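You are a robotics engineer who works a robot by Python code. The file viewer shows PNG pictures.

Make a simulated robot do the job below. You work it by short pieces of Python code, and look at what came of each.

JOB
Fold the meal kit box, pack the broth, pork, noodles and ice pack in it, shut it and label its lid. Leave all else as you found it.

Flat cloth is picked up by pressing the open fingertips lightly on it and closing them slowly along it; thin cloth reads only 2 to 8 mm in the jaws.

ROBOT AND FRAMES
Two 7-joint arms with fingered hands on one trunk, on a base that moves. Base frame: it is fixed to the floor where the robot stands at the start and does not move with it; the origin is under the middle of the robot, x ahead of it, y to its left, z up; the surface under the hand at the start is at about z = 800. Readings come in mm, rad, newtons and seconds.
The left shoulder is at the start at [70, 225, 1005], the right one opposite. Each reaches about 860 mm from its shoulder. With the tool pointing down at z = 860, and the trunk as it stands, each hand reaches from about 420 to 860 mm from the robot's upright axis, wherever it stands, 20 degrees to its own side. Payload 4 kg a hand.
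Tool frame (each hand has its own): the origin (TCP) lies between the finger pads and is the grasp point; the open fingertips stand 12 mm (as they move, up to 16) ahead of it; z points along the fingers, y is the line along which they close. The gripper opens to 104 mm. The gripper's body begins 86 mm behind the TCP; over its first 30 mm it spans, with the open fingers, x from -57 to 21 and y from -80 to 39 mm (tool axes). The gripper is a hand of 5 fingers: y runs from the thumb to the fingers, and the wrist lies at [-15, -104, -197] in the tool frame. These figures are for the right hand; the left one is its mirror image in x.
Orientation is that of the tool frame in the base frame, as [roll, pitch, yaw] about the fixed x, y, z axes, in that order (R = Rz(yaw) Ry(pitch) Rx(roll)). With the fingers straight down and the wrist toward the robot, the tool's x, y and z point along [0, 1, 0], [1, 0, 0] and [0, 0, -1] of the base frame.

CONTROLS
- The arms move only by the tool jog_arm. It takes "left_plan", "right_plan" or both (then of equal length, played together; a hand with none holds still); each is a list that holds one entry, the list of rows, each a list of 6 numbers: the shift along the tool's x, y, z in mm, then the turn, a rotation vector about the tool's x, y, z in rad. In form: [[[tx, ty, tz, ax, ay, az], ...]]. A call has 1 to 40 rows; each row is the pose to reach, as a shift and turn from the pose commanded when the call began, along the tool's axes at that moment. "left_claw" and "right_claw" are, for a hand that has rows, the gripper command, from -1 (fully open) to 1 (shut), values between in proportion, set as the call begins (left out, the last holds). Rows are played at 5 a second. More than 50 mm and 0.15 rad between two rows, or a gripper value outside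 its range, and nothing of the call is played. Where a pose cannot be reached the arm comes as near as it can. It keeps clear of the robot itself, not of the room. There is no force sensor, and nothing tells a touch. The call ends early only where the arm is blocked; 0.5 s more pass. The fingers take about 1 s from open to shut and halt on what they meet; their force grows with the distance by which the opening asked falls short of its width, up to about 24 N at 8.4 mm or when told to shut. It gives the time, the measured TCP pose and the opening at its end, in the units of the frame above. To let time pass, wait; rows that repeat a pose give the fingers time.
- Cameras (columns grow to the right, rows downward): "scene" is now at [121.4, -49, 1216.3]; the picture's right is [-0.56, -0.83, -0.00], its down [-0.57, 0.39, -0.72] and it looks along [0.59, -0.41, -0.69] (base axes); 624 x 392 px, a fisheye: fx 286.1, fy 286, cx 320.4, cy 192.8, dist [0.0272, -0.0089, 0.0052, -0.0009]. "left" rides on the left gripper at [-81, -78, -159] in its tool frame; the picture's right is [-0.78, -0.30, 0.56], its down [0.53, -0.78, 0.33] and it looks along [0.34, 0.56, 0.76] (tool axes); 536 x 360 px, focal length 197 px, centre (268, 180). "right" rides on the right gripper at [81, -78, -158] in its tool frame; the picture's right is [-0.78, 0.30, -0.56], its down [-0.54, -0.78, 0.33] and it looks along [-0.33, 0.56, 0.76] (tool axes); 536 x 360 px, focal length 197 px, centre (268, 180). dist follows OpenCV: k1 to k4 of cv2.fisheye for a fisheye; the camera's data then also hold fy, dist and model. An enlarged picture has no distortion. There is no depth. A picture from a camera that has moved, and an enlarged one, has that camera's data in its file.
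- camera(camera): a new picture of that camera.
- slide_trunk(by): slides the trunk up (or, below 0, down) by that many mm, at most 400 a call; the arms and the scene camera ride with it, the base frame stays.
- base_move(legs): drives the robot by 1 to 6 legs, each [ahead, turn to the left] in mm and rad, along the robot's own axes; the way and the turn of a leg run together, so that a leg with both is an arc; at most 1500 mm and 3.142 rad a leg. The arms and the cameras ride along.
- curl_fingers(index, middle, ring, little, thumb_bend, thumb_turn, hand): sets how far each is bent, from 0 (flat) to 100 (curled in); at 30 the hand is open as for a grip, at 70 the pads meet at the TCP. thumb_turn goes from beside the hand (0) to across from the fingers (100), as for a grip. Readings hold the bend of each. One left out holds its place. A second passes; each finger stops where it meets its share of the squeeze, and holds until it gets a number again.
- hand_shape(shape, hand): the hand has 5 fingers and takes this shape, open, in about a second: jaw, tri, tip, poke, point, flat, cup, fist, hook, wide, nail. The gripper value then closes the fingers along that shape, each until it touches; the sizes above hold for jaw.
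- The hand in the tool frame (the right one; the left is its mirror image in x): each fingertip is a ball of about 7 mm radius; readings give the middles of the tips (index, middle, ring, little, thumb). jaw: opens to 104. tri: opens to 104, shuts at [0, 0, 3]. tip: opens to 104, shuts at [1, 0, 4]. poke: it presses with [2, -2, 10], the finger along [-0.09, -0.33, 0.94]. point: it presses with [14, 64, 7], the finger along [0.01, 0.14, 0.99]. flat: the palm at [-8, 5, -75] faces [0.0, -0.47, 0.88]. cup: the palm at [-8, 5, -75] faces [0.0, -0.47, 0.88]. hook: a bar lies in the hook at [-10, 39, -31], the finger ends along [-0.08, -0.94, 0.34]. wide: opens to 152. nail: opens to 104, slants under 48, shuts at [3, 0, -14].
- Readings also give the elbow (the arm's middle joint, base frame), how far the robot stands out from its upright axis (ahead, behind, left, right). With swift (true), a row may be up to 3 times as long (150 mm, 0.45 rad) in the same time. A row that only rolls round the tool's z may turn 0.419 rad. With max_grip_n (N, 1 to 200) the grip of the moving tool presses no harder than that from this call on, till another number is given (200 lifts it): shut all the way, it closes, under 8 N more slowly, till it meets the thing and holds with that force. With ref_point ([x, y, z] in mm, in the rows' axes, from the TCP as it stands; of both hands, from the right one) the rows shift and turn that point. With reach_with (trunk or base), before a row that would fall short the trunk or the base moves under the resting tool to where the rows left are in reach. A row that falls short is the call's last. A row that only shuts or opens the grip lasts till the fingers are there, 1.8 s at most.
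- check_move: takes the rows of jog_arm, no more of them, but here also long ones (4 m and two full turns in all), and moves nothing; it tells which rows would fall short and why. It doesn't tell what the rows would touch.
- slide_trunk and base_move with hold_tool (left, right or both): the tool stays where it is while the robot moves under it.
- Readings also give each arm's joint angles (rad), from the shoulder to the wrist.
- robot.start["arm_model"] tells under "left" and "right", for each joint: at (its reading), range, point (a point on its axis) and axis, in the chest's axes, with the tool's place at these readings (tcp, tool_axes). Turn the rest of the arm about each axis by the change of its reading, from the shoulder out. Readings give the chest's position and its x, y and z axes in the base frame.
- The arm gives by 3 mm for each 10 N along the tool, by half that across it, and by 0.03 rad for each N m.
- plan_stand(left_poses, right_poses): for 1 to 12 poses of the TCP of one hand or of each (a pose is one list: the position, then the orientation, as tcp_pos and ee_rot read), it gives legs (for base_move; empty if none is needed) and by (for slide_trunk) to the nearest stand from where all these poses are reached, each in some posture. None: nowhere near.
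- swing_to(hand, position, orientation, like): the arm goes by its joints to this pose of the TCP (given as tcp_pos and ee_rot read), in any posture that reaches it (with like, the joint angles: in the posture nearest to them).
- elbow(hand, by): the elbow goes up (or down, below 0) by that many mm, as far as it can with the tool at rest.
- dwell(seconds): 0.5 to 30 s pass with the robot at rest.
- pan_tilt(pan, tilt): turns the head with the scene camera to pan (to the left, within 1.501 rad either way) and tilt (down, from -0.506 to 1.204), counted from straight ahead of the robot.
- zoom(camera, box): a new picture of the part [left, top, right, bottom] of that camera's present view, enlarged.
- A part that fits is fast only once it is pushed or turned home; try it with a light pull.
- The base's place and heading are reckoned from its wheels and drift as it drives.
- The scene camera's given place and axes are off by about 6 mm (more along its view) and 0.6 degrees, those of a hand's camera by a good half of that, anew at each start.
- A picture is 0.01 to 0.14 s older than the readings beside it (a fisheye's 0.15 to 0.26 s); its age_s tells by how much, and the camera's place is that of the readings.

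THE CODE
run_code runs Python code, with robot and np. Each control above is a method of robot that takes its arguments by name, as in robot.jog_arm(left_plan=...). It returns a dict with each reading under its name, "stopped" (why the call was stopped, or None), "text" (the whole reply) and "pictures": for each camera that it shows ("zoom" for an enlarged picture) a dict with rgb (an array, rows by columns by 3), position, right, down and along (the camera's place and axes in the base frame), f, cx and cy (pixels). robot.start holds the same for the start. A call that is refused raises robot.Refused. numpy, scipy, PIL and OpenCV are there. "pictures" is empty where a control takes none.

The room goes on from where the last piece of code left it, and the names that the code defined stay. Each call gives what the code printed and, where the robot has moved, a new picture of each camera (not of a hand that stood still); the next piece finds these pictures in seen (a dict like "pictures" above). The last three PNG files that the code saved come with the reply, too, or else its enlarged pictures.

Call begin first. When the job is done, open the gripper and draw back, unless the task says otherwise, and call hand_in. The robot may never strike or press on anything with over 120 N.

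Request:
begin()

```text
The code runs in /workdir/runs/start0.
t: 0.0
left_tcp_pos: [609.2, -28.8, 984.5]
left_ee_rot: [-3.14, 0.0, 1.571]
left_grip_width: 103.6
left_shape: jaw
left_bend: [30.0, 30.0, 30.0, 30.0, 30.0, 97.0]
left_fingertips: [[-6.4, 58.1, 3.4], [11.1, 59.1, 4.0], [27.3, 59.7, 0.1], [43.0, 57.5, -18.4], [-0.2, -58.2, 2.0]]
left_joint angles: [1.358, -0.162, -0.579, 1.335, 0.284, -2.007, 0.67]
left_elbow: [389.3, 159.7, 954.6]
right_tcp_pos: [367.9, -487.3, 984.6]
right_ee_rot: [3.141, -0.001, 1.572]
right_grip_width: 103.5
right_shape: jaw
right_bend: [30.0, 30.0, 30.0, 30.0, 30.0, 97.0]
right_fingertips: [[5.9, 59.1, 2.5], [-10.5, 59.1, 3.7], [-28.4, 59.1, -0.3], [-42.8, 57.1, -18.9], [-0.2, -59.9, 2.1]]
right_joint angles: [0.822, 2.143, -0.569, 1.991, 2.004, -1.059, 0.089]
right_elbow: [-41.4, -508.8, 1130.4]
trunk travel left (down, up): [-500.0, 440.0]
robot x, y, heading: [1.6, -1.4, -0.001]
stands out: [686.0, 270.0, 308.0, 578.0]
chest position: [-0.5, 0.3, 1004.5]
chest axes: [[1.0, 0.0, -0.0001], [0.0, 1.0, 0.0002], [0.0001, -0.0002, 1.0]]
head pan, tilt: [-0.599, 0.768]
at 0 s; pictures: scene, right, left
```

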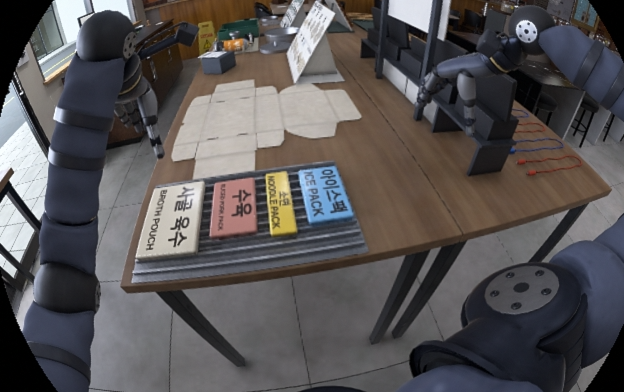

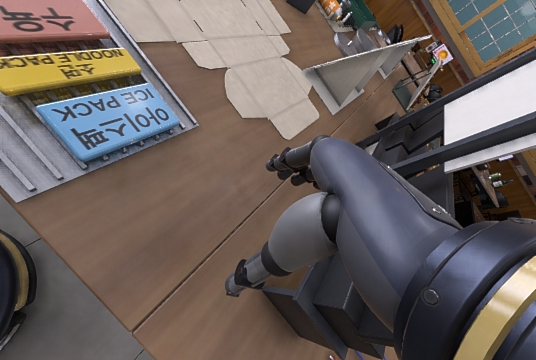

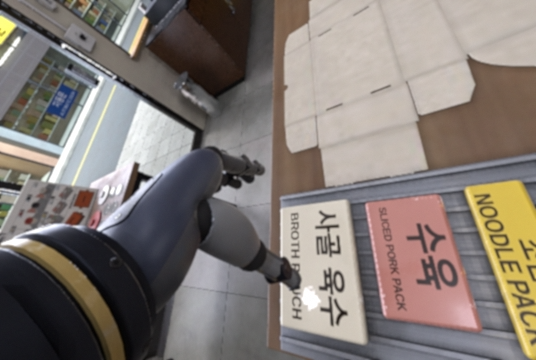

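```python
import numpy as np, json
from PIL import Image
print(robot.start.keys())
print(robot.start['arm_model'])
for k,v in robot.start['pictures'].items():
    print(k,{a:b for a,b in v.items() if a!='rgb'})
r=robot.zoom(camera='scene',box=[160,60,380,200])
r=robot.zoom(camera='scene',box=[260,0,380,95])
r=robot.zoom(camera='scene',box=[180,10,300,90])
```

```text
dict_keys(['stopped', 'text', 't', 'left_tcp_pos', 'left_ee_rot', 'left_grip_width', 'left_shape', 'left_bend', 'left_fingertips', 'left_joint angles', 'left_elbow', 'right_tcp_pos', 'right_ee_rot', 'right_grip_width', 'right_shape', 'right_bend', 'right_fingertips', 'right_joint angles', 'right_elbow', 'trunk travel left (down, up)', 'robot x, y, heading', 'stands out', 'chest position', 'chest axes', 'head pan, tilt', 'pictures', 'arm_model'])
{'left': {'at': [1.35769, -0.16214, -0.57927, 1.33553, 0.28501, -2.00765, 0.67038], 'range': [[-1.15192, 2.96706], [-0.40143, 2.56563], [-2.56563, 2.56563], [0.03491, 2.51327], [-2.86234, 2.86234], [-2.00713, 2.00713], [-3.00197, 3.00197]], 'point': [[69.9, 155.2, 0.0], [69.9, 225.2, 0.0], [165.4, 209.2, -20.6], [390.0, 161.1, -52.1], [439.4, 104.7, 15.9], [505.3, -13.9, 177.1], [538.4, -13.9, 133.2]], 'axis': [[0.0, -1.0, 0.0002], [0.2114, 0.0002, 0.9774], [-0.9646, 0.1614, 0.2086], [-0.2477, -0.826, -0.5063], [-0.3129, 0.5628, -0.7651], [-0.4955, -0.7839, -0.374], [-0.6018, -0.0006, 0.7986]], 'slides': [False, False, False, False, False, False, False], 'tcp': [609.8, -28.8, -20.1], 'tool_axes': [[-0.0008, 1.0, 0.0001], [1.0, 0.0008, 0.0], [0.0, 0.0001, -1.0]]}, 'right': {'at': [0.82275, 2.14309, -0.5695, 1.99194, 2.00364, -1.05889, 0.08814], 'range': [[-1.15192, 2.96706], [-0.40143, 2.56563], [-2.56563, 2.56563], [0.03491, 2.51327], [-2.86234, 2.86234], [-2.00713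, 2.00713], [-3.00197, 3.00197]], 'point': [[69.9, -154.8, 0.1], [69.9, -224.8, 0.1], [30.6, -308.0, 36.6], [-43.1, -508.0, 127.9], [55.1, -518.1, 150.2], [263.5, -501.8, 177.9], [296.6, -501.7, 134.0]], 'axis': [[0.0, -1.0, 0.0002], [-0.6801, -0.0002, -0.7331], [-0.397, -0.8406, 0.3685], [-0.1524, 0.4563, 0.8767], [0.9883, 0.0773, 0.1316], [0.0709, -0.9961, 0.0523], [0.6019, 0.0009, -0.7986]], 'slides': [False, False, False, False, False, False, False], 'tcp': [367.9, -486.6, -19.3], 'tool_axes': [[-0.0006, 1.0, 0.0007], [1.0, 0.0006, 0.0001], [0.0001, 0.0007, -1.0]]}}
scene {'position': array([ 121.4,  -49. , 1216.3]), 'right': array([-5.637e-01, -8.260e-01, -1.000e-04]), 'down': array([-0.5738,  0.3916, -0.7193]), 'along': array([ 0.5942, -0.4054, -0.6947]), 'f': 286.1, 'cx': 320.4, 'cy': 192.8, 'fy': 286.0, 'dist': array([ 0.0272, -0.0089,  0.0052, -0.0009]), 'model': 'fisheye', 'age_s': 0.163}
right {'position': array([ 289.1, -404.8, 1144.3]), 'right': array([ 0.2965, -0.7763,  0.5562]), 'down': array([-0.7772, -0.5346, -0.3319]), 'along': array([ 0.555 , -0.3338, -0.7619]), 'f': 196.9, 'cx': 268.0, 'cy': 180.0, 'age_s': 0.049}
left {'position': array([ 531.4, -111. , 1142.6]), 'right': array([-0.2963, -0.7764, -0.5562]), 'down': array([-0.7777,  0.5342, -0.3312]), 'along': array([ 0.5543,  0.3345, -0.7622]), 'f': 196.9, 'cx': 268.0, 'cy': 180.0, 'age_s': 0.026}
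at 0 s; pictures: 002_zoom.png, 003_zoom.png, 004_zoom.png
```

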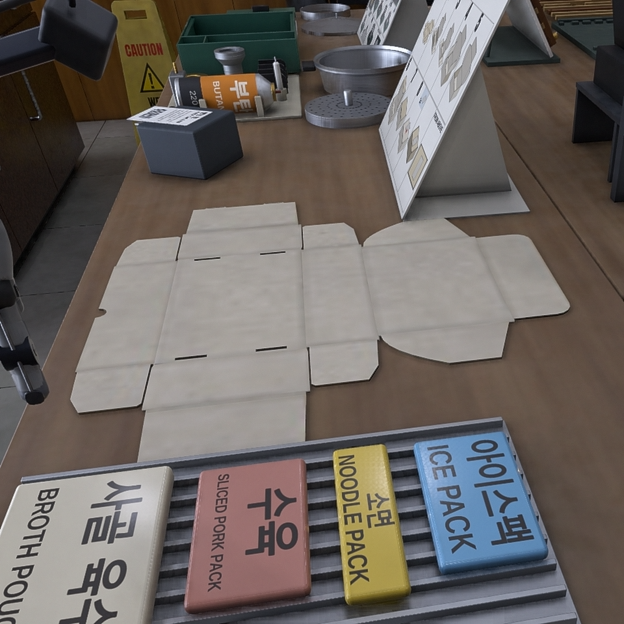

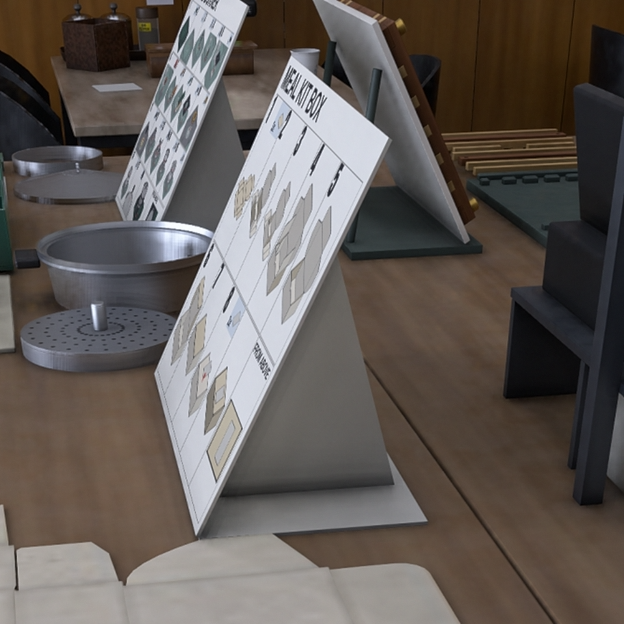

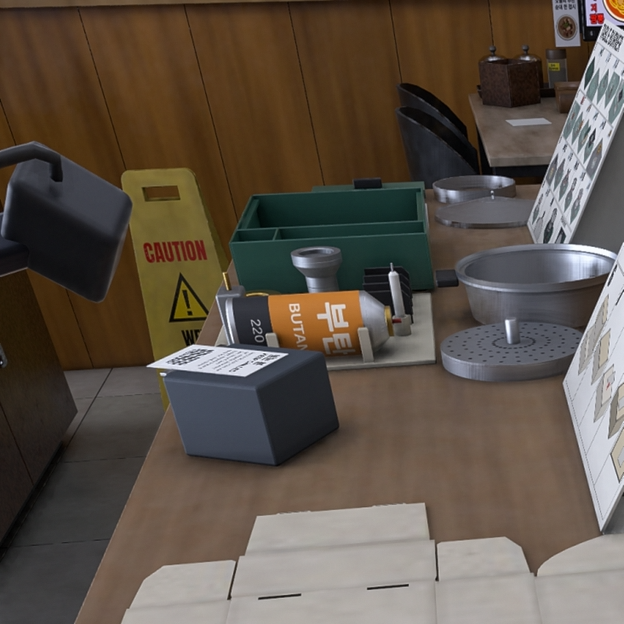

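```python
import cv2
from scipy.spatial.transform import Rotation as Rot
np.set_printoptions(precision=1,suppress=True,linewidth=160)
def ray(p,u,v):
    if p.get('model')=='fisheye':
        K=np.array([[p['f'],0,p['cx']],[0,p['fy'],p['cy']],[0,0,1]])
        x=(u-p['cx'])/p['f'];y=(v-p['cy'])/p['fy'];td=np.hypot(x,y);t=td;k=p['dist']
        for i in range(20): t=td/(1+k[0]*t**2+k[1]*t**4+k[2]*t**6+k[3]*t**8)
        s=np.sin(t)/max(td,1e-9)
        d=p['right']*x*s+p['down']*y*s+p['along']*np.cos(t)
    else:
        d=p['right']*(u-p['cx'])/p['f']+p['down']*(v-p['cy'])/p['f']+p['along']
    return d/np.linalg.norm(d)
def hit(p,u,v,z=800):
    d=ray(p,u,v);o=np.array(p['position']);return o+d*(z-o[2])/d[2]
def proj(p,P):
    P=np.asarray(P,float);d=P-np.array(p['position']);x=d@p['right'];y=d@p['down'];z=d@p['along']
    if p.get('model')=='fisheye':
        r=np.hypot(x,y);t=np.arctan2(r,z);k=p['dist'];td=t*(1+k[0]*t**2+k[1]*t**4+k[2]*t**6+k[3]*t**8)
        return np.stack([p['cx']+p['f']*td*x/r,p['cy']+p['fy']*td*y/r],-1)
    return np.stack([p['cx']+p['f']*x/z,p['cy']+p['f']*y/z],-1)
def ortho(p,x0,x1,y0,y1,z=800,s=1.0,fn=None,grid=50):
    # picture: up = +x, left = +y
    xs=np.arange(x1,x0,-1/s);ys=np.arange(y1,y0,-1/s)
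    X,Y=np.meshgrid(xs,ys,indexing='ij');P=np.stack([X,Y,np.full_like(X,z)],-1)
    uv=proj(p,P).astype(np.float32)
    im=cv2.remap(np.ascontiguousarray(p['rgb']),uv[...,0],uv[...,1],cv2.INTER_CUBIC)
    if grid:
        ov=im.copy()
        for x in np.arange(np.ceil(x0/grid)*grid,x1,grid):
            r=int((x1-x)*s);cv2.line(ov,(0,r),(im.shape[1],r),(0,255,255),1);cv2.putText(im,str(int(x)),(2,r-2),0,0.4,(255,255,0),1);cv2.putText(ov,str(int(x)),(2,r-2),0,0.4,(255,255,0),1)
        for y in np.arange(np.ceil(y0/grid)*grid,y1,grid):
            c=int((y1-y)*s);cv2.line(ov,(c,0),(c,im.shape[0]),(0,255,255),1);cv2.putText(im,str(int(y)),(c+2,12),0,0.4,(255,255,0),1);cv2.putText(ov,str(int(y)),(c+2,12),0,0.4,(255,255,0),1)
        im=cv2.addWeighted(im,0.75,ov,0.25,0)
    if fn: Image.fromarray(im).save(fn)
    return im
p=robot.start['pictures']['scene']
ortho(p,200,1400,-800,200,fn='o.png',s=0.9,grid=100)
```

```text
at 0 s; pictures: o.png
```

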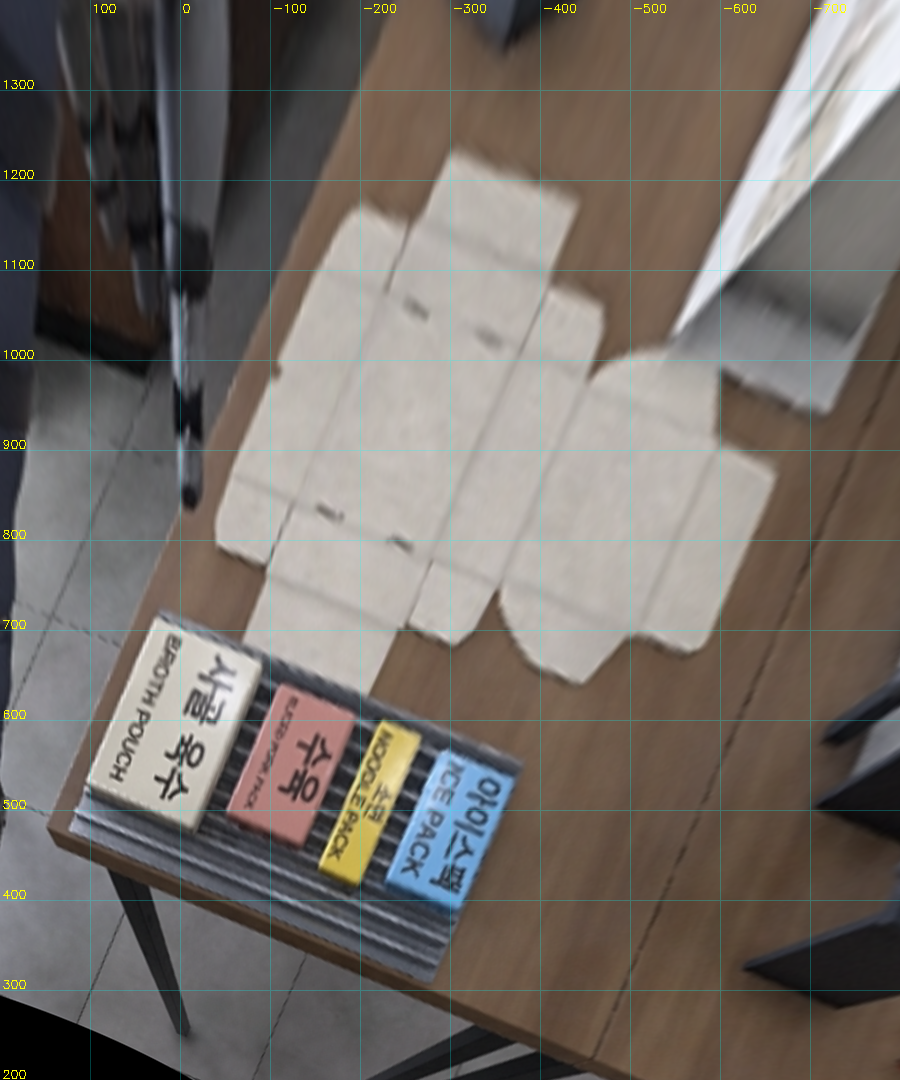

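```python
def save(p,fn,s=1):
    im=Image.fromarray(p['rgb'])
    if s!=1: im=im.resize((int(im.width*s),int(im.height*s)),Image.BICUBIC)
    im.save(fn)
r=robot.pan_tilt(pan=0.6,tilt=0.6); pa=r['pictures']['scene'] if r['pictures'] else robot.camera(camera='scene')['pictures']['scene']
save(pa,'a.png',1.5)
r=robot.pan_tilt(pan=1.4,tilt=0.8); pb=robot.camera(camera='scene')['pictures']['scene']
save(pb,'b.png',1.5)
r=robot.pan_tilt(pan=0.1,tilt=0.7); pc=robot.camera(camera='scene')['pictures']['scene']
ortho(robot.start['pictures']['left'],400,1200,-700,200,fn='o.png',s=0.9,grid=100)
print(r['text'])
```

```text
t: 5.2
left_tcp_pos: [609.2, -28.8, 984.5]
left_ee_rot: [-3.14, 0.0, 1.571]
left_grip_width: 103.6
left_shape: jaw
left_bend: [30.0, 30.0, 30.0, 30.0, 30.0, 97.0]
left_fingertips: [[-6.4, 58.1, 3.4], [11.1, 59.1, 4.0], [27.3, 59.7, 0.1], [43.0, 57.5, -18.4], [-0.2, -58.2, 2.0]]
left_joint angles: [1.358, -0.162, -0.579, 1.335, 0.284, -2.007, 0.67]
left_elbow: [389.3, 159.7, 954.6]
right_tcp_pos: [367.9, -487.3, 984.6]
right_ee_rot: [3.141, -0.001, 1.572]
right_grip_width: 103.5
right_shape: jaw
right_bend: [30.0, 30.0, 30.0, 30.0, 30.0, 97.0]
right_fingertips: [[5.9, 59.1, 2.5], [-10.5, 59.1, 3.7], [-28.4, 59.1, -0.3], [-42.8, 57.1, -18.9], [-0.2, -59.9, 2.1]]
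right_joint angles: [0.822, 2.143, -0.569, 1.991, 2.004, -1.059, 0.089]
right_elbow: [-41.4, -508.8, 1130.4]
trunk travel left (down, up): [-500.0, 440.0]
robot x, y, heading: [1.6, -1.4, -0.001]
stands out: [686.0, 270.0, 308.0, 578.0]
chest position: [-0.5, 0.3, 1004.5]
chest axes: [[1.0, 0.0, -0.0001], [0.0, 1.0, 0.0002], [0.0001, -0.0002, 1.0]]
head pan, tilt: [0.099, 0.7]
at 5 s; pictures: scene, a.png, b.png, o.png
```

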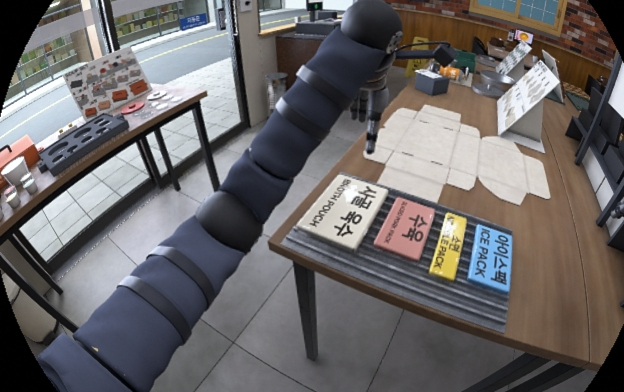

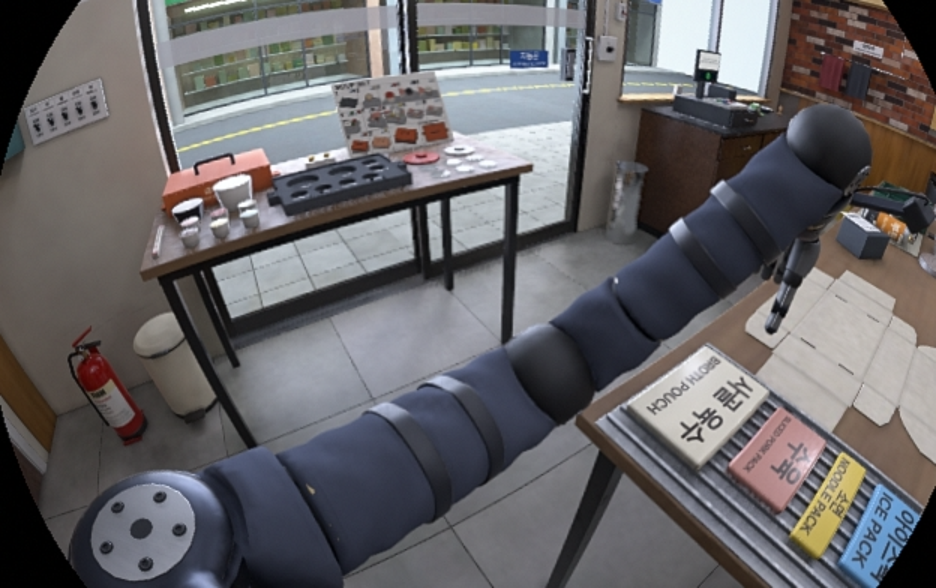

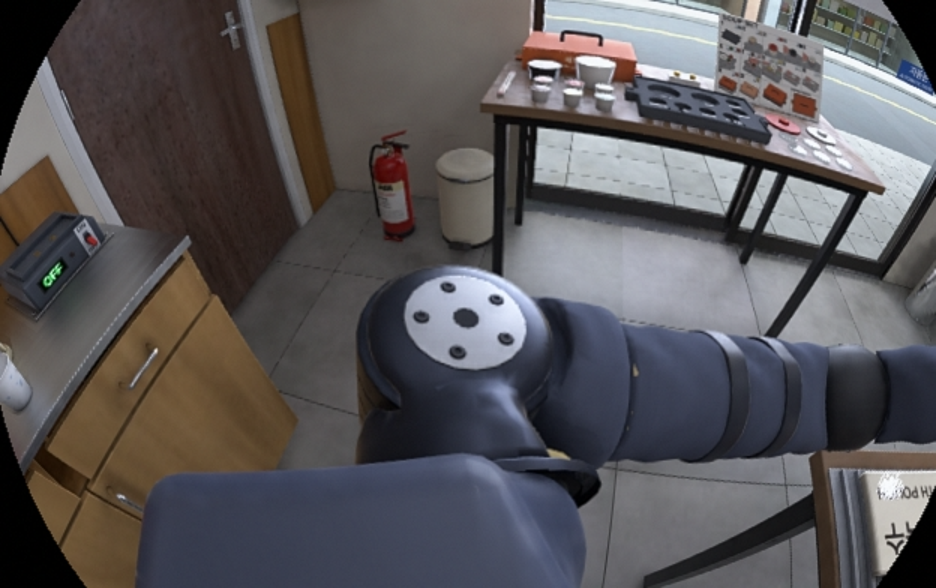

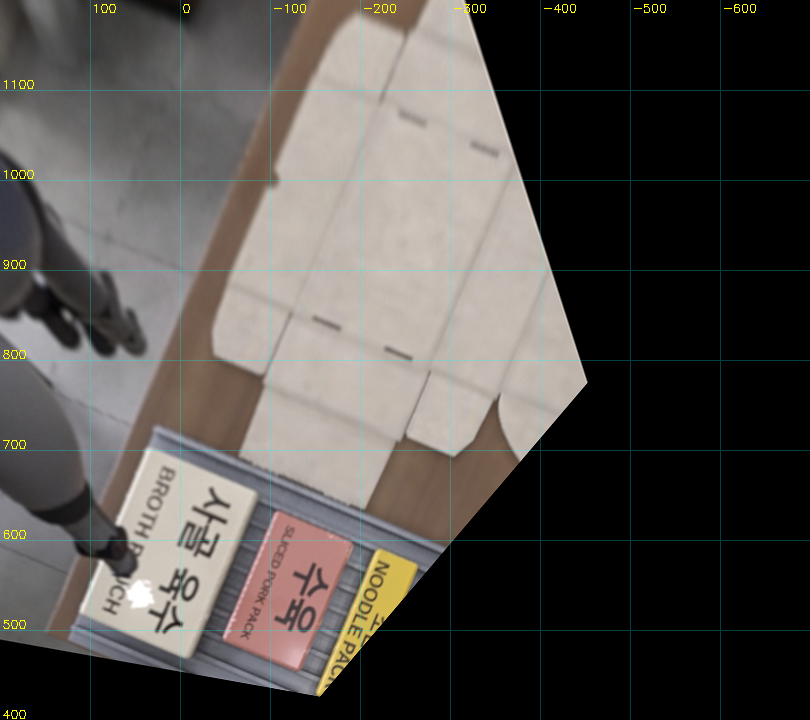

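```python
for nm,u,v,z in [('tab corner R',530/1.5,168/1.5,800),('tab corner L',142/1.5,273/1.5,800),('leg R',507/1.5,345/1.5,0),('bin',622/1.5,243/1.5,0),('counter',660/1.5,238/1.5,0),('our corner',578/1.5,418/1.5,800)]:
    print(nm,hit(pa,u,v,z))
for nm,u,v,z in [('tab corner R',883/1.5,190/1.5,800),('tab corner L',482/1.5,105/1.5,800),('cab',297/1.5,420/1.5,0),('leg',645/1.5,585/1.5,0)]:
    print(nm,hit(pb,u,v,z))
print(hit(pc,312,360,0),hit(pc,270,243,800))
ortho(pa,-300,2600,-600,2000,z=0,fn='o.png',s=0.35,grid=200)
```

```text
tab corner R [1296.6  661.1  800. ]
tab corner L [ 247.5 1112.5  800. ]
leg R [1323.6  732.7    0. ]
bin [2535.1  619.7    0. ]
counter [2771.3  423.     0. ]
our corner [476.5 140.6 800. ]
tab corner R [1330.1  670.1  800. ]
tab corner L [ 249.3 1124.3  800. ]
cab [-424.8  761.2    0. ]
leg [511.   79.3   0. ]
[499.7  80.3   0. ] [478.9 140.3 800. ]
at 5 s; pictures: o.png
```

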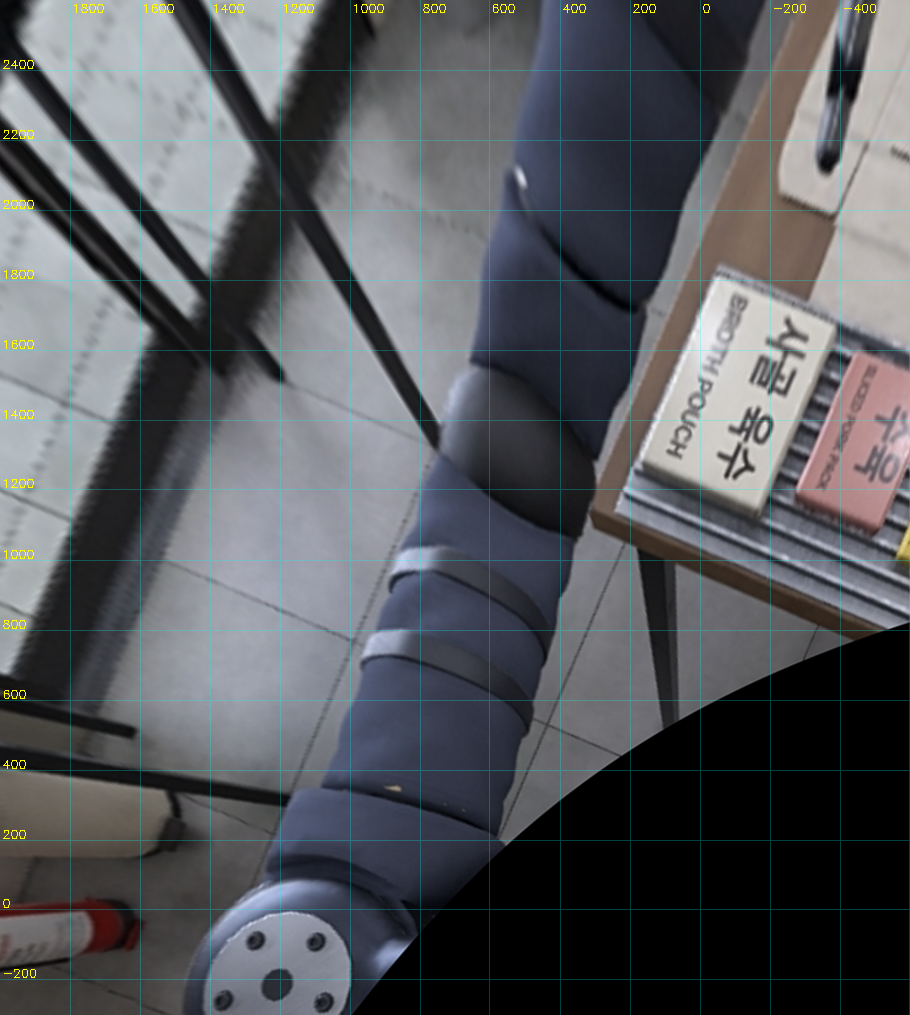

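```python
S={'r':robot.start}
AM=robot.start['arm_model']
def upd(r):
    if 'left_tcp_pos' in r: S['r']=r
    if r.get('stopped'): print('STOPPED:',r['stopped'])
    return r
def Rm(rpy): return Rot.from_euler('xyz',rpy).as_matrix()
def rpy(R): return Rot.from_matrix(R).as_euler('xyz')
def rv(ax,deg):
    ax=np.array(ax,float);return Rot.from_rotvec(ax/np.linalg.norm(ax)*np.radians(deg)).as_matrix()
def bpose(h):
    r=S['r'];return np.array(r[h+'_tcp_pos'],float),Rm(r[h+'_ee_rot'])
def fk(h,q,full=False):
    m=AM[h];R=np.eye(3);t=np.zeros(3);pts=[];axs=[]
    for i in range(7):
        a=np.array(m['axis'][i]);a=a/np.linalg.norm(a);p=np.array(m['point'][i])
        pts.append(R@p+t);axs.append(R@a)
        Ri=Rot.from_rotvec(a*(q[i]-m['at'][i])).as_matrix()
        t=t+R@(p-Ri@p);R=R@Ri
    P=R@np.array(m['tcp'])+t;Rt=R@np.array(m['tool_axes']).T
    return (P,Rt,np.array(pts),np.array(axs)) if full else (P,Rt)
for h in ['left','right']:
    print(fk(h,robot.start[h+'_joint angles'],True))
r=upd(robot.slide_trunk(by=250))
print(r['text'])
```

```text
(array([610.1, -28.6, -19.9]), array([[-0.,  1.,  0.],
       [ 1.,  0.,  0.],
       [ 0.,  0., -1.]]), array([[ 69.9, 155.2,   0. ],
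       [ 69.9, 225.2,  -0. ],
       [165.4, 209.2, -20.6],
       [390. , 161.1, -52. ],
       [439.5, 104.8,  16. ],
       [505.4, -13.8, 177.2],
       [538.6, -13.7, 133.3]]), array([[ 0. , -1. ,  0. ],
       [ 0.2,  0. ,  1. ],
       [-1. ,  0.2,  0.2],
       [-0.2, -0.8, -0.5],
       [-0.3,  0.6, -0.8],
       [-0.5, -0.8, -0.4],
       [-0.6, -0. ,  0.8]]))
(array([ 368. , -486.7,  -19.2]), array([[ 0.,  1.,  0.],
       [ 1., -0.,  0.],
       [ 0.,  0., -1.]]), array([[  69.9, -154.8,    0.1],
       [  69.9, -224.8,    0.1],
       [  30.6, -308. ,   36.6],
       [ -43. , -508. ,  128. ],
       [  55.2, -518.2,  150.3],
       [ 263.6, -502. ,  178. ],
       [ 296.7, -501.9,  134.1]]), array([[ 0. , -1. ,  0. ],
       [-0.7, -0. , -0.7],
       [-0.4, -0.8,  0.4],
       [-0.2,  0.5,  0.9],
       [ 1. ,  0.1,  0.1],
       [ 0.1, -1. ,  0.1],
       [ 0.6,  0. , -0.8]]))
t: 8.9
left_tcp_pos: [610.8, -29.7, 1233.6]
left_ee_rot: [-3.14, -0.002, 1.573]
left_grip_width: 103.6
left_shape: jaw
left_bend: [30.0, 30.0, 30.0, 30.0, 30.0, 97.0]
left_fingertips: [[-6.4, 58.1, 3.4], [11.1, 59.1, 4.0], [27.3, 59.7, 0.1], [43.0, 57.5, -18.4], [-0.2, -58.2, 2.0]]
left_joint angles: [1.361, -0.164, -0.578, 1.332, 0.284, -2.009, 0.668]
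left_elbow: [390.8, 160.2, 1200.9]
right_tcp_pos: [369.1, -486.6, 1235.2]
right_ee_rot: [3.141, -0.001, 1.572]
right_grip_width: 103.5
right_shape: jaw
right_bend: [30.0, 30.0, 30.0, 30.0, 30.0, 97.0]
right_fingertips: [[5.9, 59.1, 2.5], [-10.5, 59.1, 3.7], [-28.4, 59.1, -0.3], [-42.8, 57.1, -18.9], [-0.2, -59.9, 2.1]]
right_joint angles: [0.822, 2.142, -0.564, 1.99, 2.004, -1.065, 0.089]
right_elbow: [-41.5, -507.0, 1380.8]
trunk travel left (down, up): [-750.0, 190.0]
robot x, y, heading: [1.6, -1.4, -0.001]
stands out: [686.0, 270.0, 308.0, 578.0]
chest position: [0.8, -0.6, 1253.5]
chest axes: [[1.0, 0.0, -0.0004], [0.0, 1.0, 0.0004], [0.0004, -0.0004, 1.0]]
head pan, tilt: [0.099, 0.7]
at 9 s; pictures: scene, right, left
```

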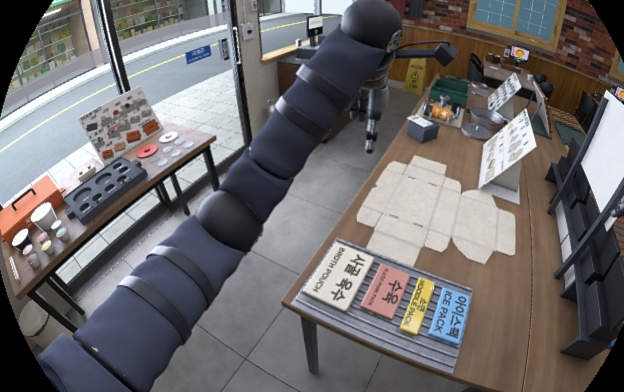

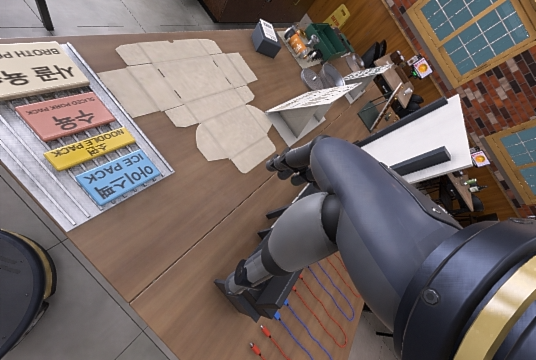

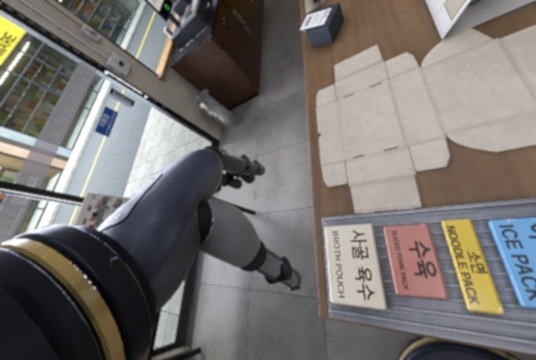

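```python
WF={'R':np.eye(3),'t':np.zeros(3)}   # base = R@work + t
def toB(P,R=None):
    Pb=WF['R']@np.asarray(P,float)+WF['t']
    return Pb if R is None else (Pb,WF['R']@R)
def toW(P,R=None):
    Pw=WF['R'].T@(np.asarray(P,float)-WF['t'])
    return Pw if R is None else (Pw,WF['R'].T@R)
def pose(h): return toW(*bpose(h))
CMD={'left':None,'right':None}  # commanded pose in base frame (None: use measured)
def cmdpose(h):
    return toW(*(CMD[h] if CMD[h] is not None else bpose(h)))
RD=np.array([[0,1,0],[1,0,0],[0,0,-1.]])
def interp(P0,R0,wps,step=40,astep=0.12):
    out=[]
    for w in wps:
        P1=np.asarray(w[0],float);R1=w[1] if w[1] is not None else R0
        d=Rot.from_matrix(R0.T@R1).as_rotvec()
        n=max(1,int(np.ceil(max(np.linalg.norm(P1-P0)/step,np.linalg.norm(d)/astep))))
        for i in range(1,n+1):
            out.append((P0+(P1-P0)*i/n,R0@Rot.from_rotvec(d*i/n).as_matrix()))
        P0,R0=P1,R1
    return out
def rows(P0,R0,ps):
    return [[float(x) for x in list(R0.T@(P-P0))+list(Rot.from_matrix(R0.T@R).as_rotvec())] for P,R in ps]
def resample(ps,P0,R0,n):
    if len(ps)==n: return ps
    allp=[(P0,R0)]+ps;out=[]
    for i in range(1,n+1):
        t=i*len(ps)/n;k=min(int(np.floor(t)),len(ps)-1);f=t-k
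        (Pa,Ra),(Pb,Rb)=allp[k],allp[k+1]
        out.append((Pa+(Pb-Pa)*f,Ra@Rot.from_rotvec(Rot.from_matrix(Ra.T@Rb).as_rotvec()*f).as_matrix()))
    return out
def go(L=None,R=None,lc=None,rc=None,step=40,astep=0.12,quiet=False,**kw):
    """L,R: list of (pos,rot) waypoints in work frame"""
    plans={}
    for h,w in (('left',L),('right',R)):
        if w is None: continue
        if isinstance(w,tuple): w=[w]
        P0,R0=cmdpose(h);plans[h]=interp(P0,R0,w,step,astep)
    n=max(len(v) for v in plans.values())
    for h in plans: plans[h]=resample(plans[h],*cmdpose(h),n)
    i=0
    while i<n:
        a=dict(kw)
        for h in plans:
            a[h+'_plan']=[rows(*cmdpose(h),plans[h][i:i+40])]
        if lc is not None: a['left_claw']=lc
        if rc is not None: a['right_claw']=rc
        r=upd(robot.jog_arm(**a))
        for h in plans: CMD[h]=toB(*plans[h][i:i+40][-1])
        if r.get('stopped'):
            print(r['text'][:600])
            for h in plans: CMD[h]=None
            break
        i+=40
    for h in plans:
        P,Rr=pose(h);Pt,Rt=plans[h][-1]
        e=np.degrees(np.linalg.norm(Rot.from_matrix(Rt.T@Rr).as_rotvec()))
        if not quiet or np.linalg.norm(P-Pt)>4 or e>2: print(h,'at',P,'err',P-Pt,'ang %.1f'%e,'w',r[h+'_grip_width'],'q',np.round(r[h+'_joint angles'],2).tolist())
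    return r
def chk(L=None,R=None):
    a={}
    for h,w in (('left',L),('right',R)):
        if w is None: continue
        if isinstance(w,tuple): w=[w]
        a[h+'_plan']=[rows(*cmdpose(h),w)]
    r=robot.check_move(**a);print(r['text']);return r
chk(L=([480,280,1130],RD));chk(R=([480,-280,1130],RD))
```

```text
every row is in reach
left fingertips at the last pose, as now bent (base frame): [[538.0, 275.0, 1128.0], [539.0, 292.0, 1127.0], [540.0, 309.0, 1131.0], [537.0, 324.0, 1149.0], [421.0, 281.0, 1128.0]]
every row is in reach
right fingertips at the last pose, as now bent (base frame): [[537.0, -274.0, 1127.0], [538.0, -291.0, 1126.0], [538.0, -308.0, 1130.0], [536.0, -323.0, 1149.0], [420.0, -280.0, 1128.0]]
at 9 s; pictures: scene
```

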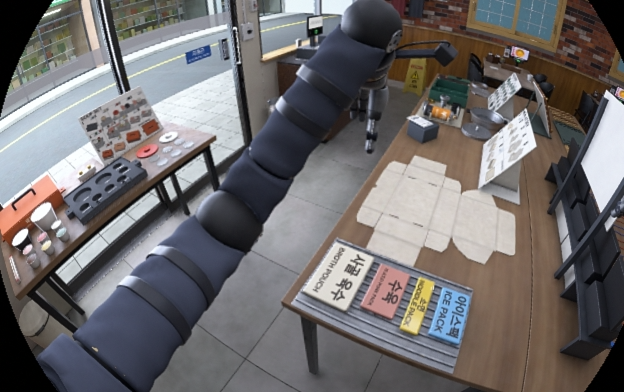

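```python
r=go(L=([480,280,1130],RD),R=([480,-280,1130],RD));print(r['text'])
```

```text
left at [ 480.8  281.5 1131.3] err [0.8 1.5 1.3] ang 0.1 w 103.6 q [1.2, 1.2, -0.87, 2.21, 1.15, -1.54, 0.9]
right at [ 479.2 -280.4 1131.4] err [-0.8 -0.4  1.4] ang 0.1 w 103.8 q [-0.31, 2.27, 0.29, 2.22, 1.42, -0.73, 1.16]
t: 11.8
left_tcp_pos: [480.8, 281.5, 1131.3]
left_ee_rot: [-3.14, -0.002, 1.571]
left_grip_width: 103.6
left_shape: jaw
left_bend: [30.0, 30.0, 30.0, 30.0, 30.0, 97.0]
left_fingertips: [[-6.4, 58.1, 3.4], [11.1, 59.1, 4.0], [27.3, 59.7, 0.1], [43.0, 57.5, -18.4], [-0.2, -58.2, 2.0]]
left_joint angles: [1.199, 1.199, -0.874, 2.213, 1.147, -1.539, 0.899]
left_elbow: [199.2, 530.9, 1221.3]
right_tcp_pos: [479.2, -280.4, 1131.4]
right_ee_rot: [3.141, -0.001, 1.572]
right_grip_width: 103.8
right_shape: jaw
right_bend: [30.0, 30.0, 30.0, 30.0, 30.0, 97.0]
right_fingertips: [[5.9, 59.1, 2.5], [-10.5, 59.1, 3.7], [-28.4, 59.1, -0.3], [-42.8, 57.1, -18.9], [-0.2, -59.9, 2.1]]
right_joint angles: [-0.311, 2.269, 0.29, 2.22, 1.417, -0.726, 1.159]
right_elbow: [153.4, -475.8, 1454.9]
left joints allow a turn about the tool's z of: [3.665, -2.269]
right joints allow a turn about the tool's z of: [2.094, -3.665]
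trunk travel left (down, up): [-750.0, 190.0]
robot x, y, heading: [1.6, -1.4, -0.001]
stands out: [557.0, 270.0, 602.0, 556.0]
chest position: [-0.2, 0.3, 1254.8]
chest axes: [[1.0, 0.0, -0.0001], [0.0, 1.0, 0.0003], [0.0001, -0.0003, 1.0]]
head pan, tilt: [0.099, 0.7]
at 12 s; pictures: scene, right, left
```

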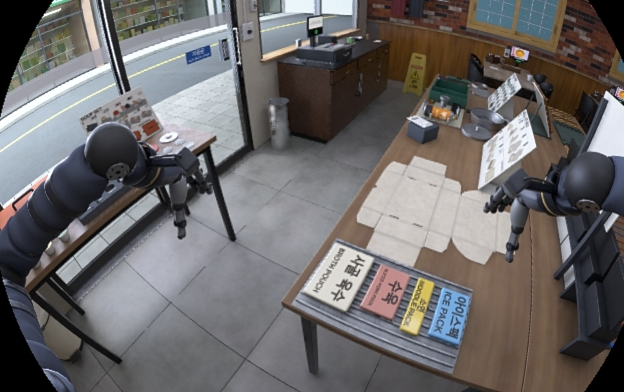

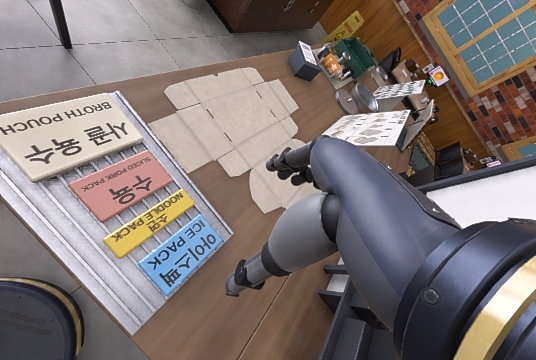

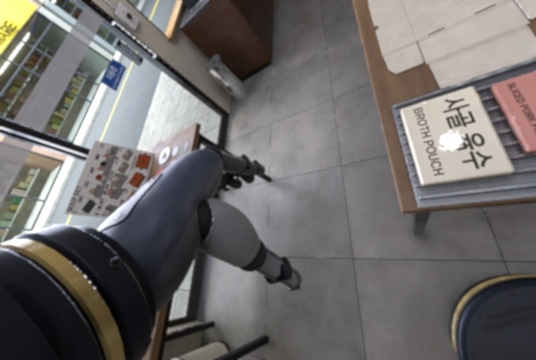

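```python
print(hit(pa,350/1.5,153/1.5),hit(pa,452/1.5,140/1.5))
upd(robot.slide_trunk(by=80))
r=upd(robot.base_move(legs=[[0,np.radians(67.5)],[700,0],[0,np.radians(-90)]]));CMD={'left':None,'right':None}
print(r['robot x, y, heading'])
upd(robot.pan_tilt(pan=0,tilt=0.9))
```

```text
[1112.9 1314.6  800. ] [1435.3 1081.2  800. ]
[256.3, 643.3, -0.395]
at 25 s; pictures: scene, right, left
```

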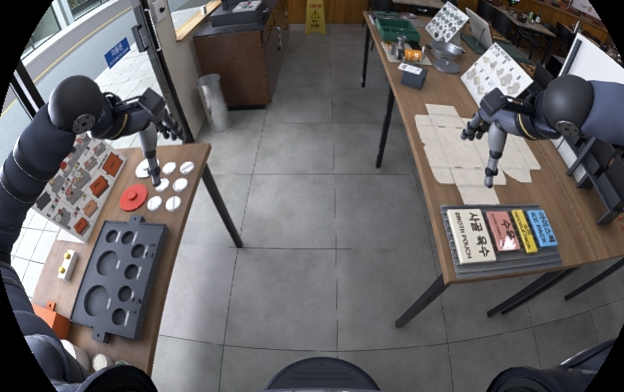

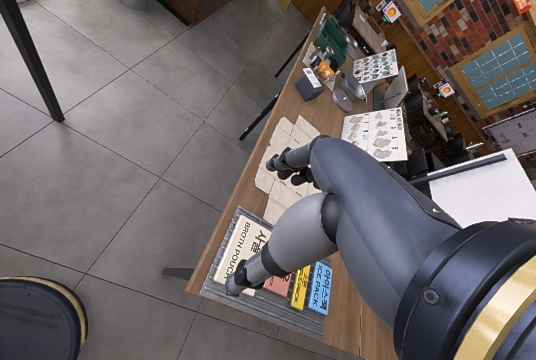

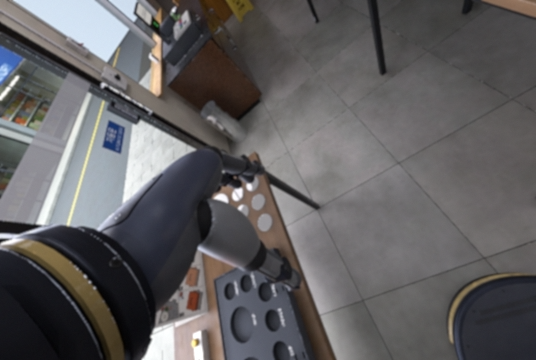

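```python
def robframe():
    x,y,th=S['r']['robot x, y, heading'];return Rot.from_euler('z',th).as_matrix(),np.array([x,y,0.])
Rr,tr=robframe();p=seen['scene']
for nm,u,v,z in [('our corner',444,283,800),('our edge',400,113,800),('our leg',398,325,0),('our leg2',378,166,0),('oth corner',211,144,800),('oth edge',153,360,800),('oth leg',240,247,0),('slot',441,150,800)]:
    print(nm,Rr.T@(hit(p,u,v,z)-tr))
```

```text
our corner [ 386.4 -345.9  800. ]
our edge [1168.2 -351.2  800. ]
our leg [ 440.7 -412.8    0. ]
our leg2 [1602.5 -425.8    0. ]
oth corner [960.8 447.4 800. ]
oth edge [146.6 443.6 800. ]
oth leg [917.7 498.6   0. ]
slot [ 930.4 -477.5  800. ]
at 25 s; pictures: none, as the robot has not moved
```

```python
r=upd(robot.base_move(legs=[[950,0],[0,np.radians(-90)]]))
print(r['robot x, y, heading'])
WF['R'],WF['t']=robframe()
def pw(p):
    q=dict(p);q['position']=toW(p['position'])
    for k in ('right','down','along'): q[k]=WF['R'].T@np.array(p[k])
    return q
def cam(c='scene'): return pw(robot.camera(camera=c)['pictures'][c])
def zoom(c,box): return pw(robot.zoom(camera=c,box=[int(b) for b in box])['pictures']['zoom'])
upd(robot.pan_tilt(pan=0,tilt=0.85))
p=cam();print(p['position'])
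ortho(p,250,1100,-700,700,fn='o.png',s=0.8,grid=100)
```

```text
[1138.9, 281.4, -1.955]
[ 133.     0.9 1539.2]
at 35 s; pictures: scene, right, left, o.png
```

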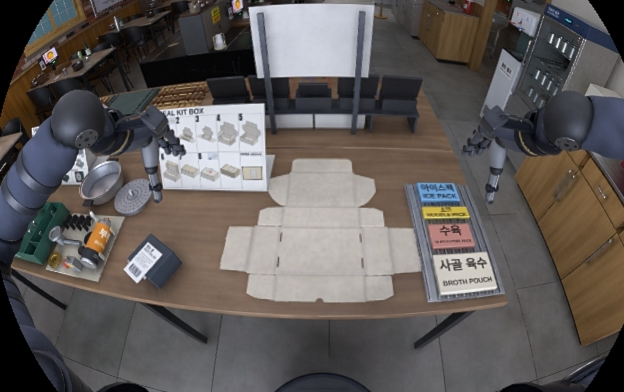

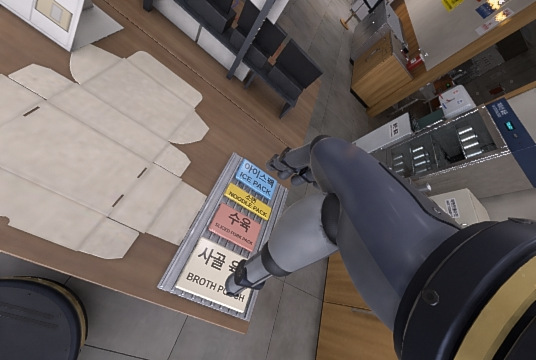

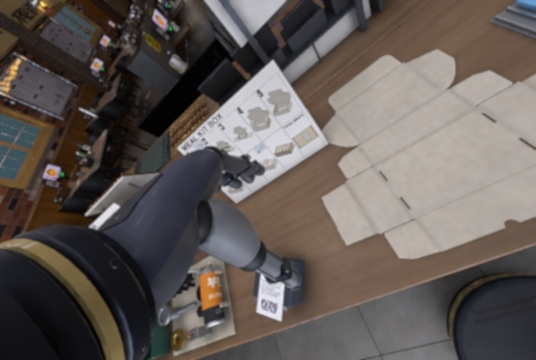

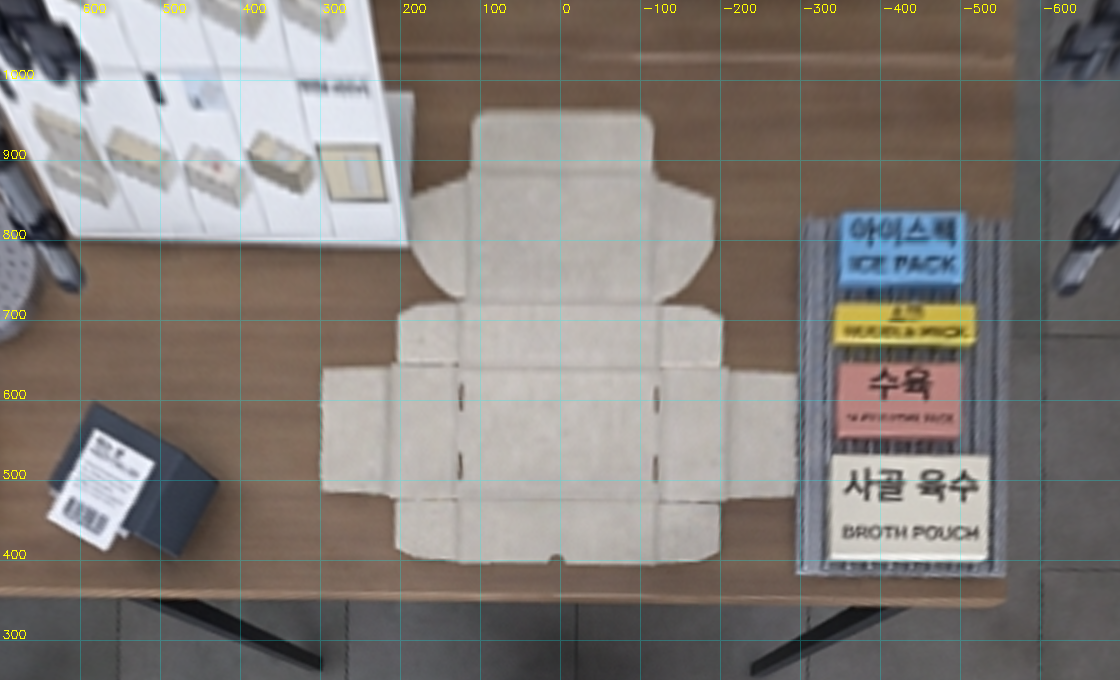

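```python
r=go(L=([400,430,1210],RD),R=([420,-380,1210],RD))
upd(robot.slide_trunk(by=-160));CMD={'left':None,'right':None}
upd(robot.pan_tilt(pan=0.45,tilt=0.55))
p=cam()
c=proj(p,[850,400,930]);print(c)
z=zoom('scene',[c[0]-80,c[1]-80,c[0]+80,c[1]+80])
```

```text
left at [ 398.6  425.3 1210.2] err [-1.4 -4.7  0.2] ang 0.1 w 103.6 q [1.05, 1.88, -0.89, 2.23, 1.52, -1.03, 0.48]
right at [ 419.  -380.2 1209.7] err [-1.  -0.2 -0.3] ang 0.1 w 103.8 q [0.35, 2.04, -0.35, 2.27, 1.53, -0.78, 0.71]
[316.6 189.1]
at 41 s; pictures: scene, right, left, 031_zoom.png
```

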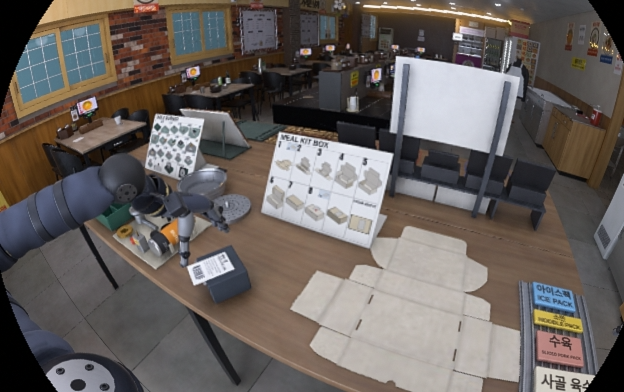

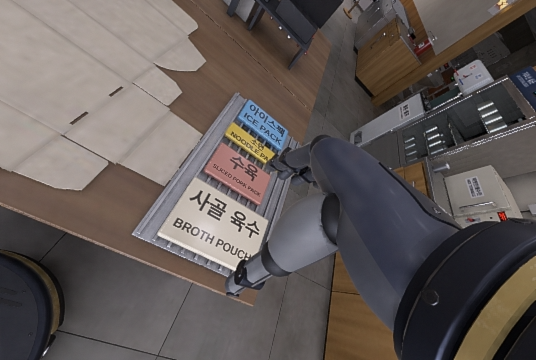

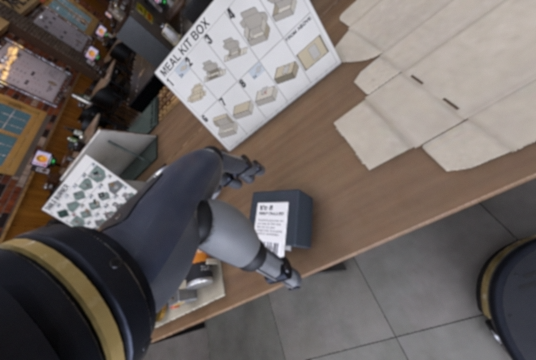

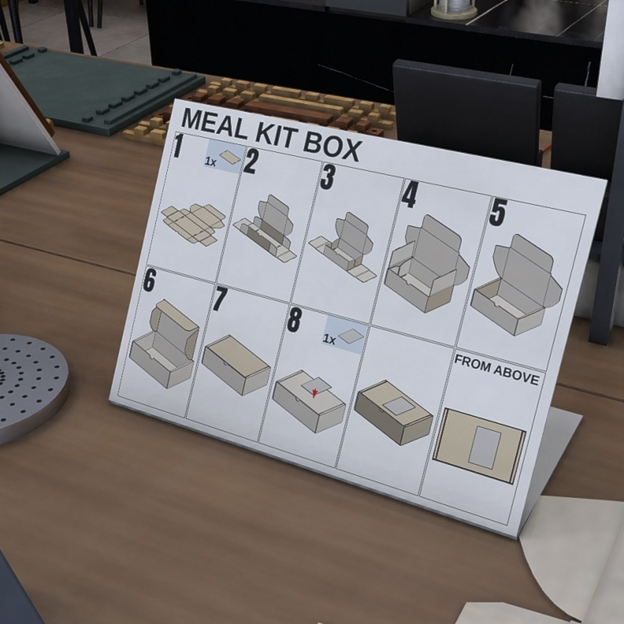

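```python
def zat(zp,u,v,half,c='scene',p0=None):
    d=ray(zp,u,v);c0=proj(p0,zp['position']+d*1000);return zoom(c,[c0[0]-half,c0[1]-half,c0[0]+half,c0[1]+half])
z1=zat(z,235,220,24,p0=p);z2=zat(z,385,260,24,p0=p);z3=zat(z,480,270,24,p0=p)
```

```text
at 41 s; pictures: 033_zoom.png, 034_zoom.png, 035_zoom.png
```

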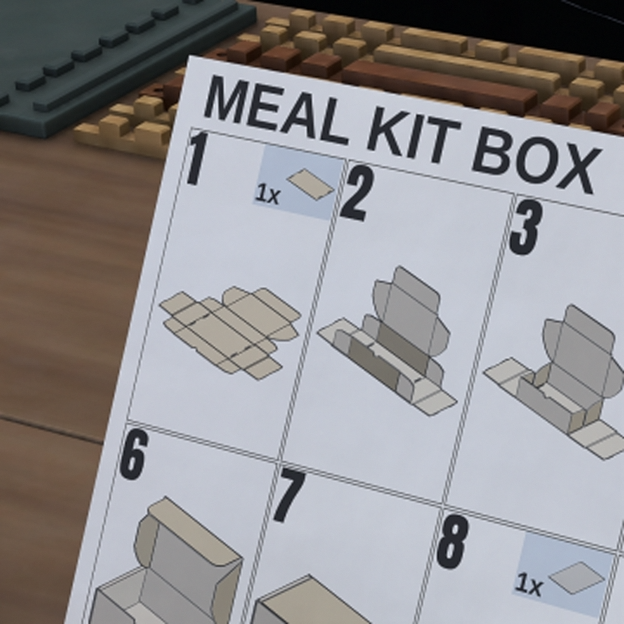

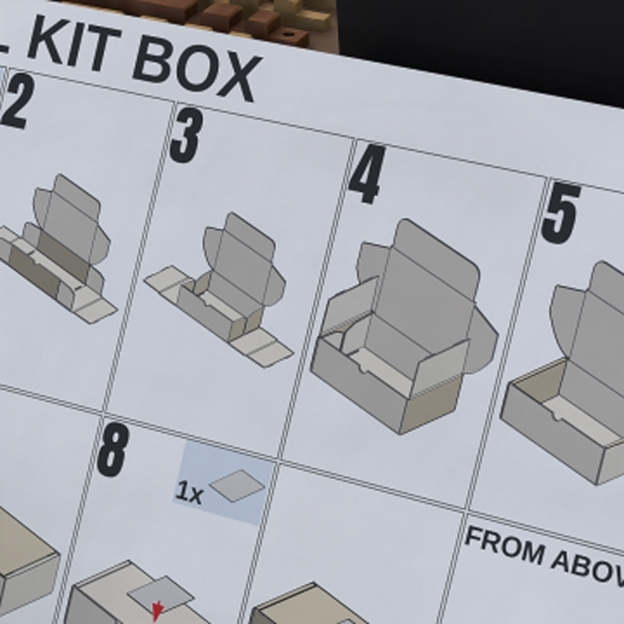

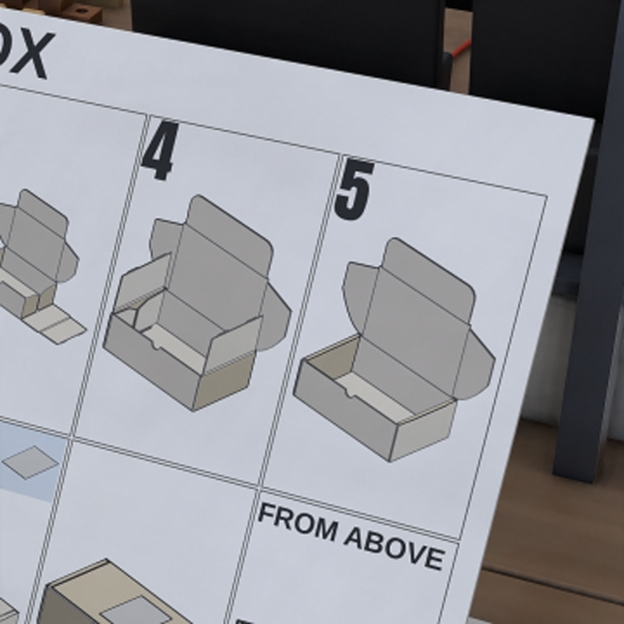

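```python
z1=zat(z,200,345,24,p0=p);z2=zat(z,350,390,24,p0=p);z3=zat(z,470,430,24,p0=p)
```

```text
at 41 s; pictures: 036_zoom.png, 037_zoom.png, 038_zoom.png
```

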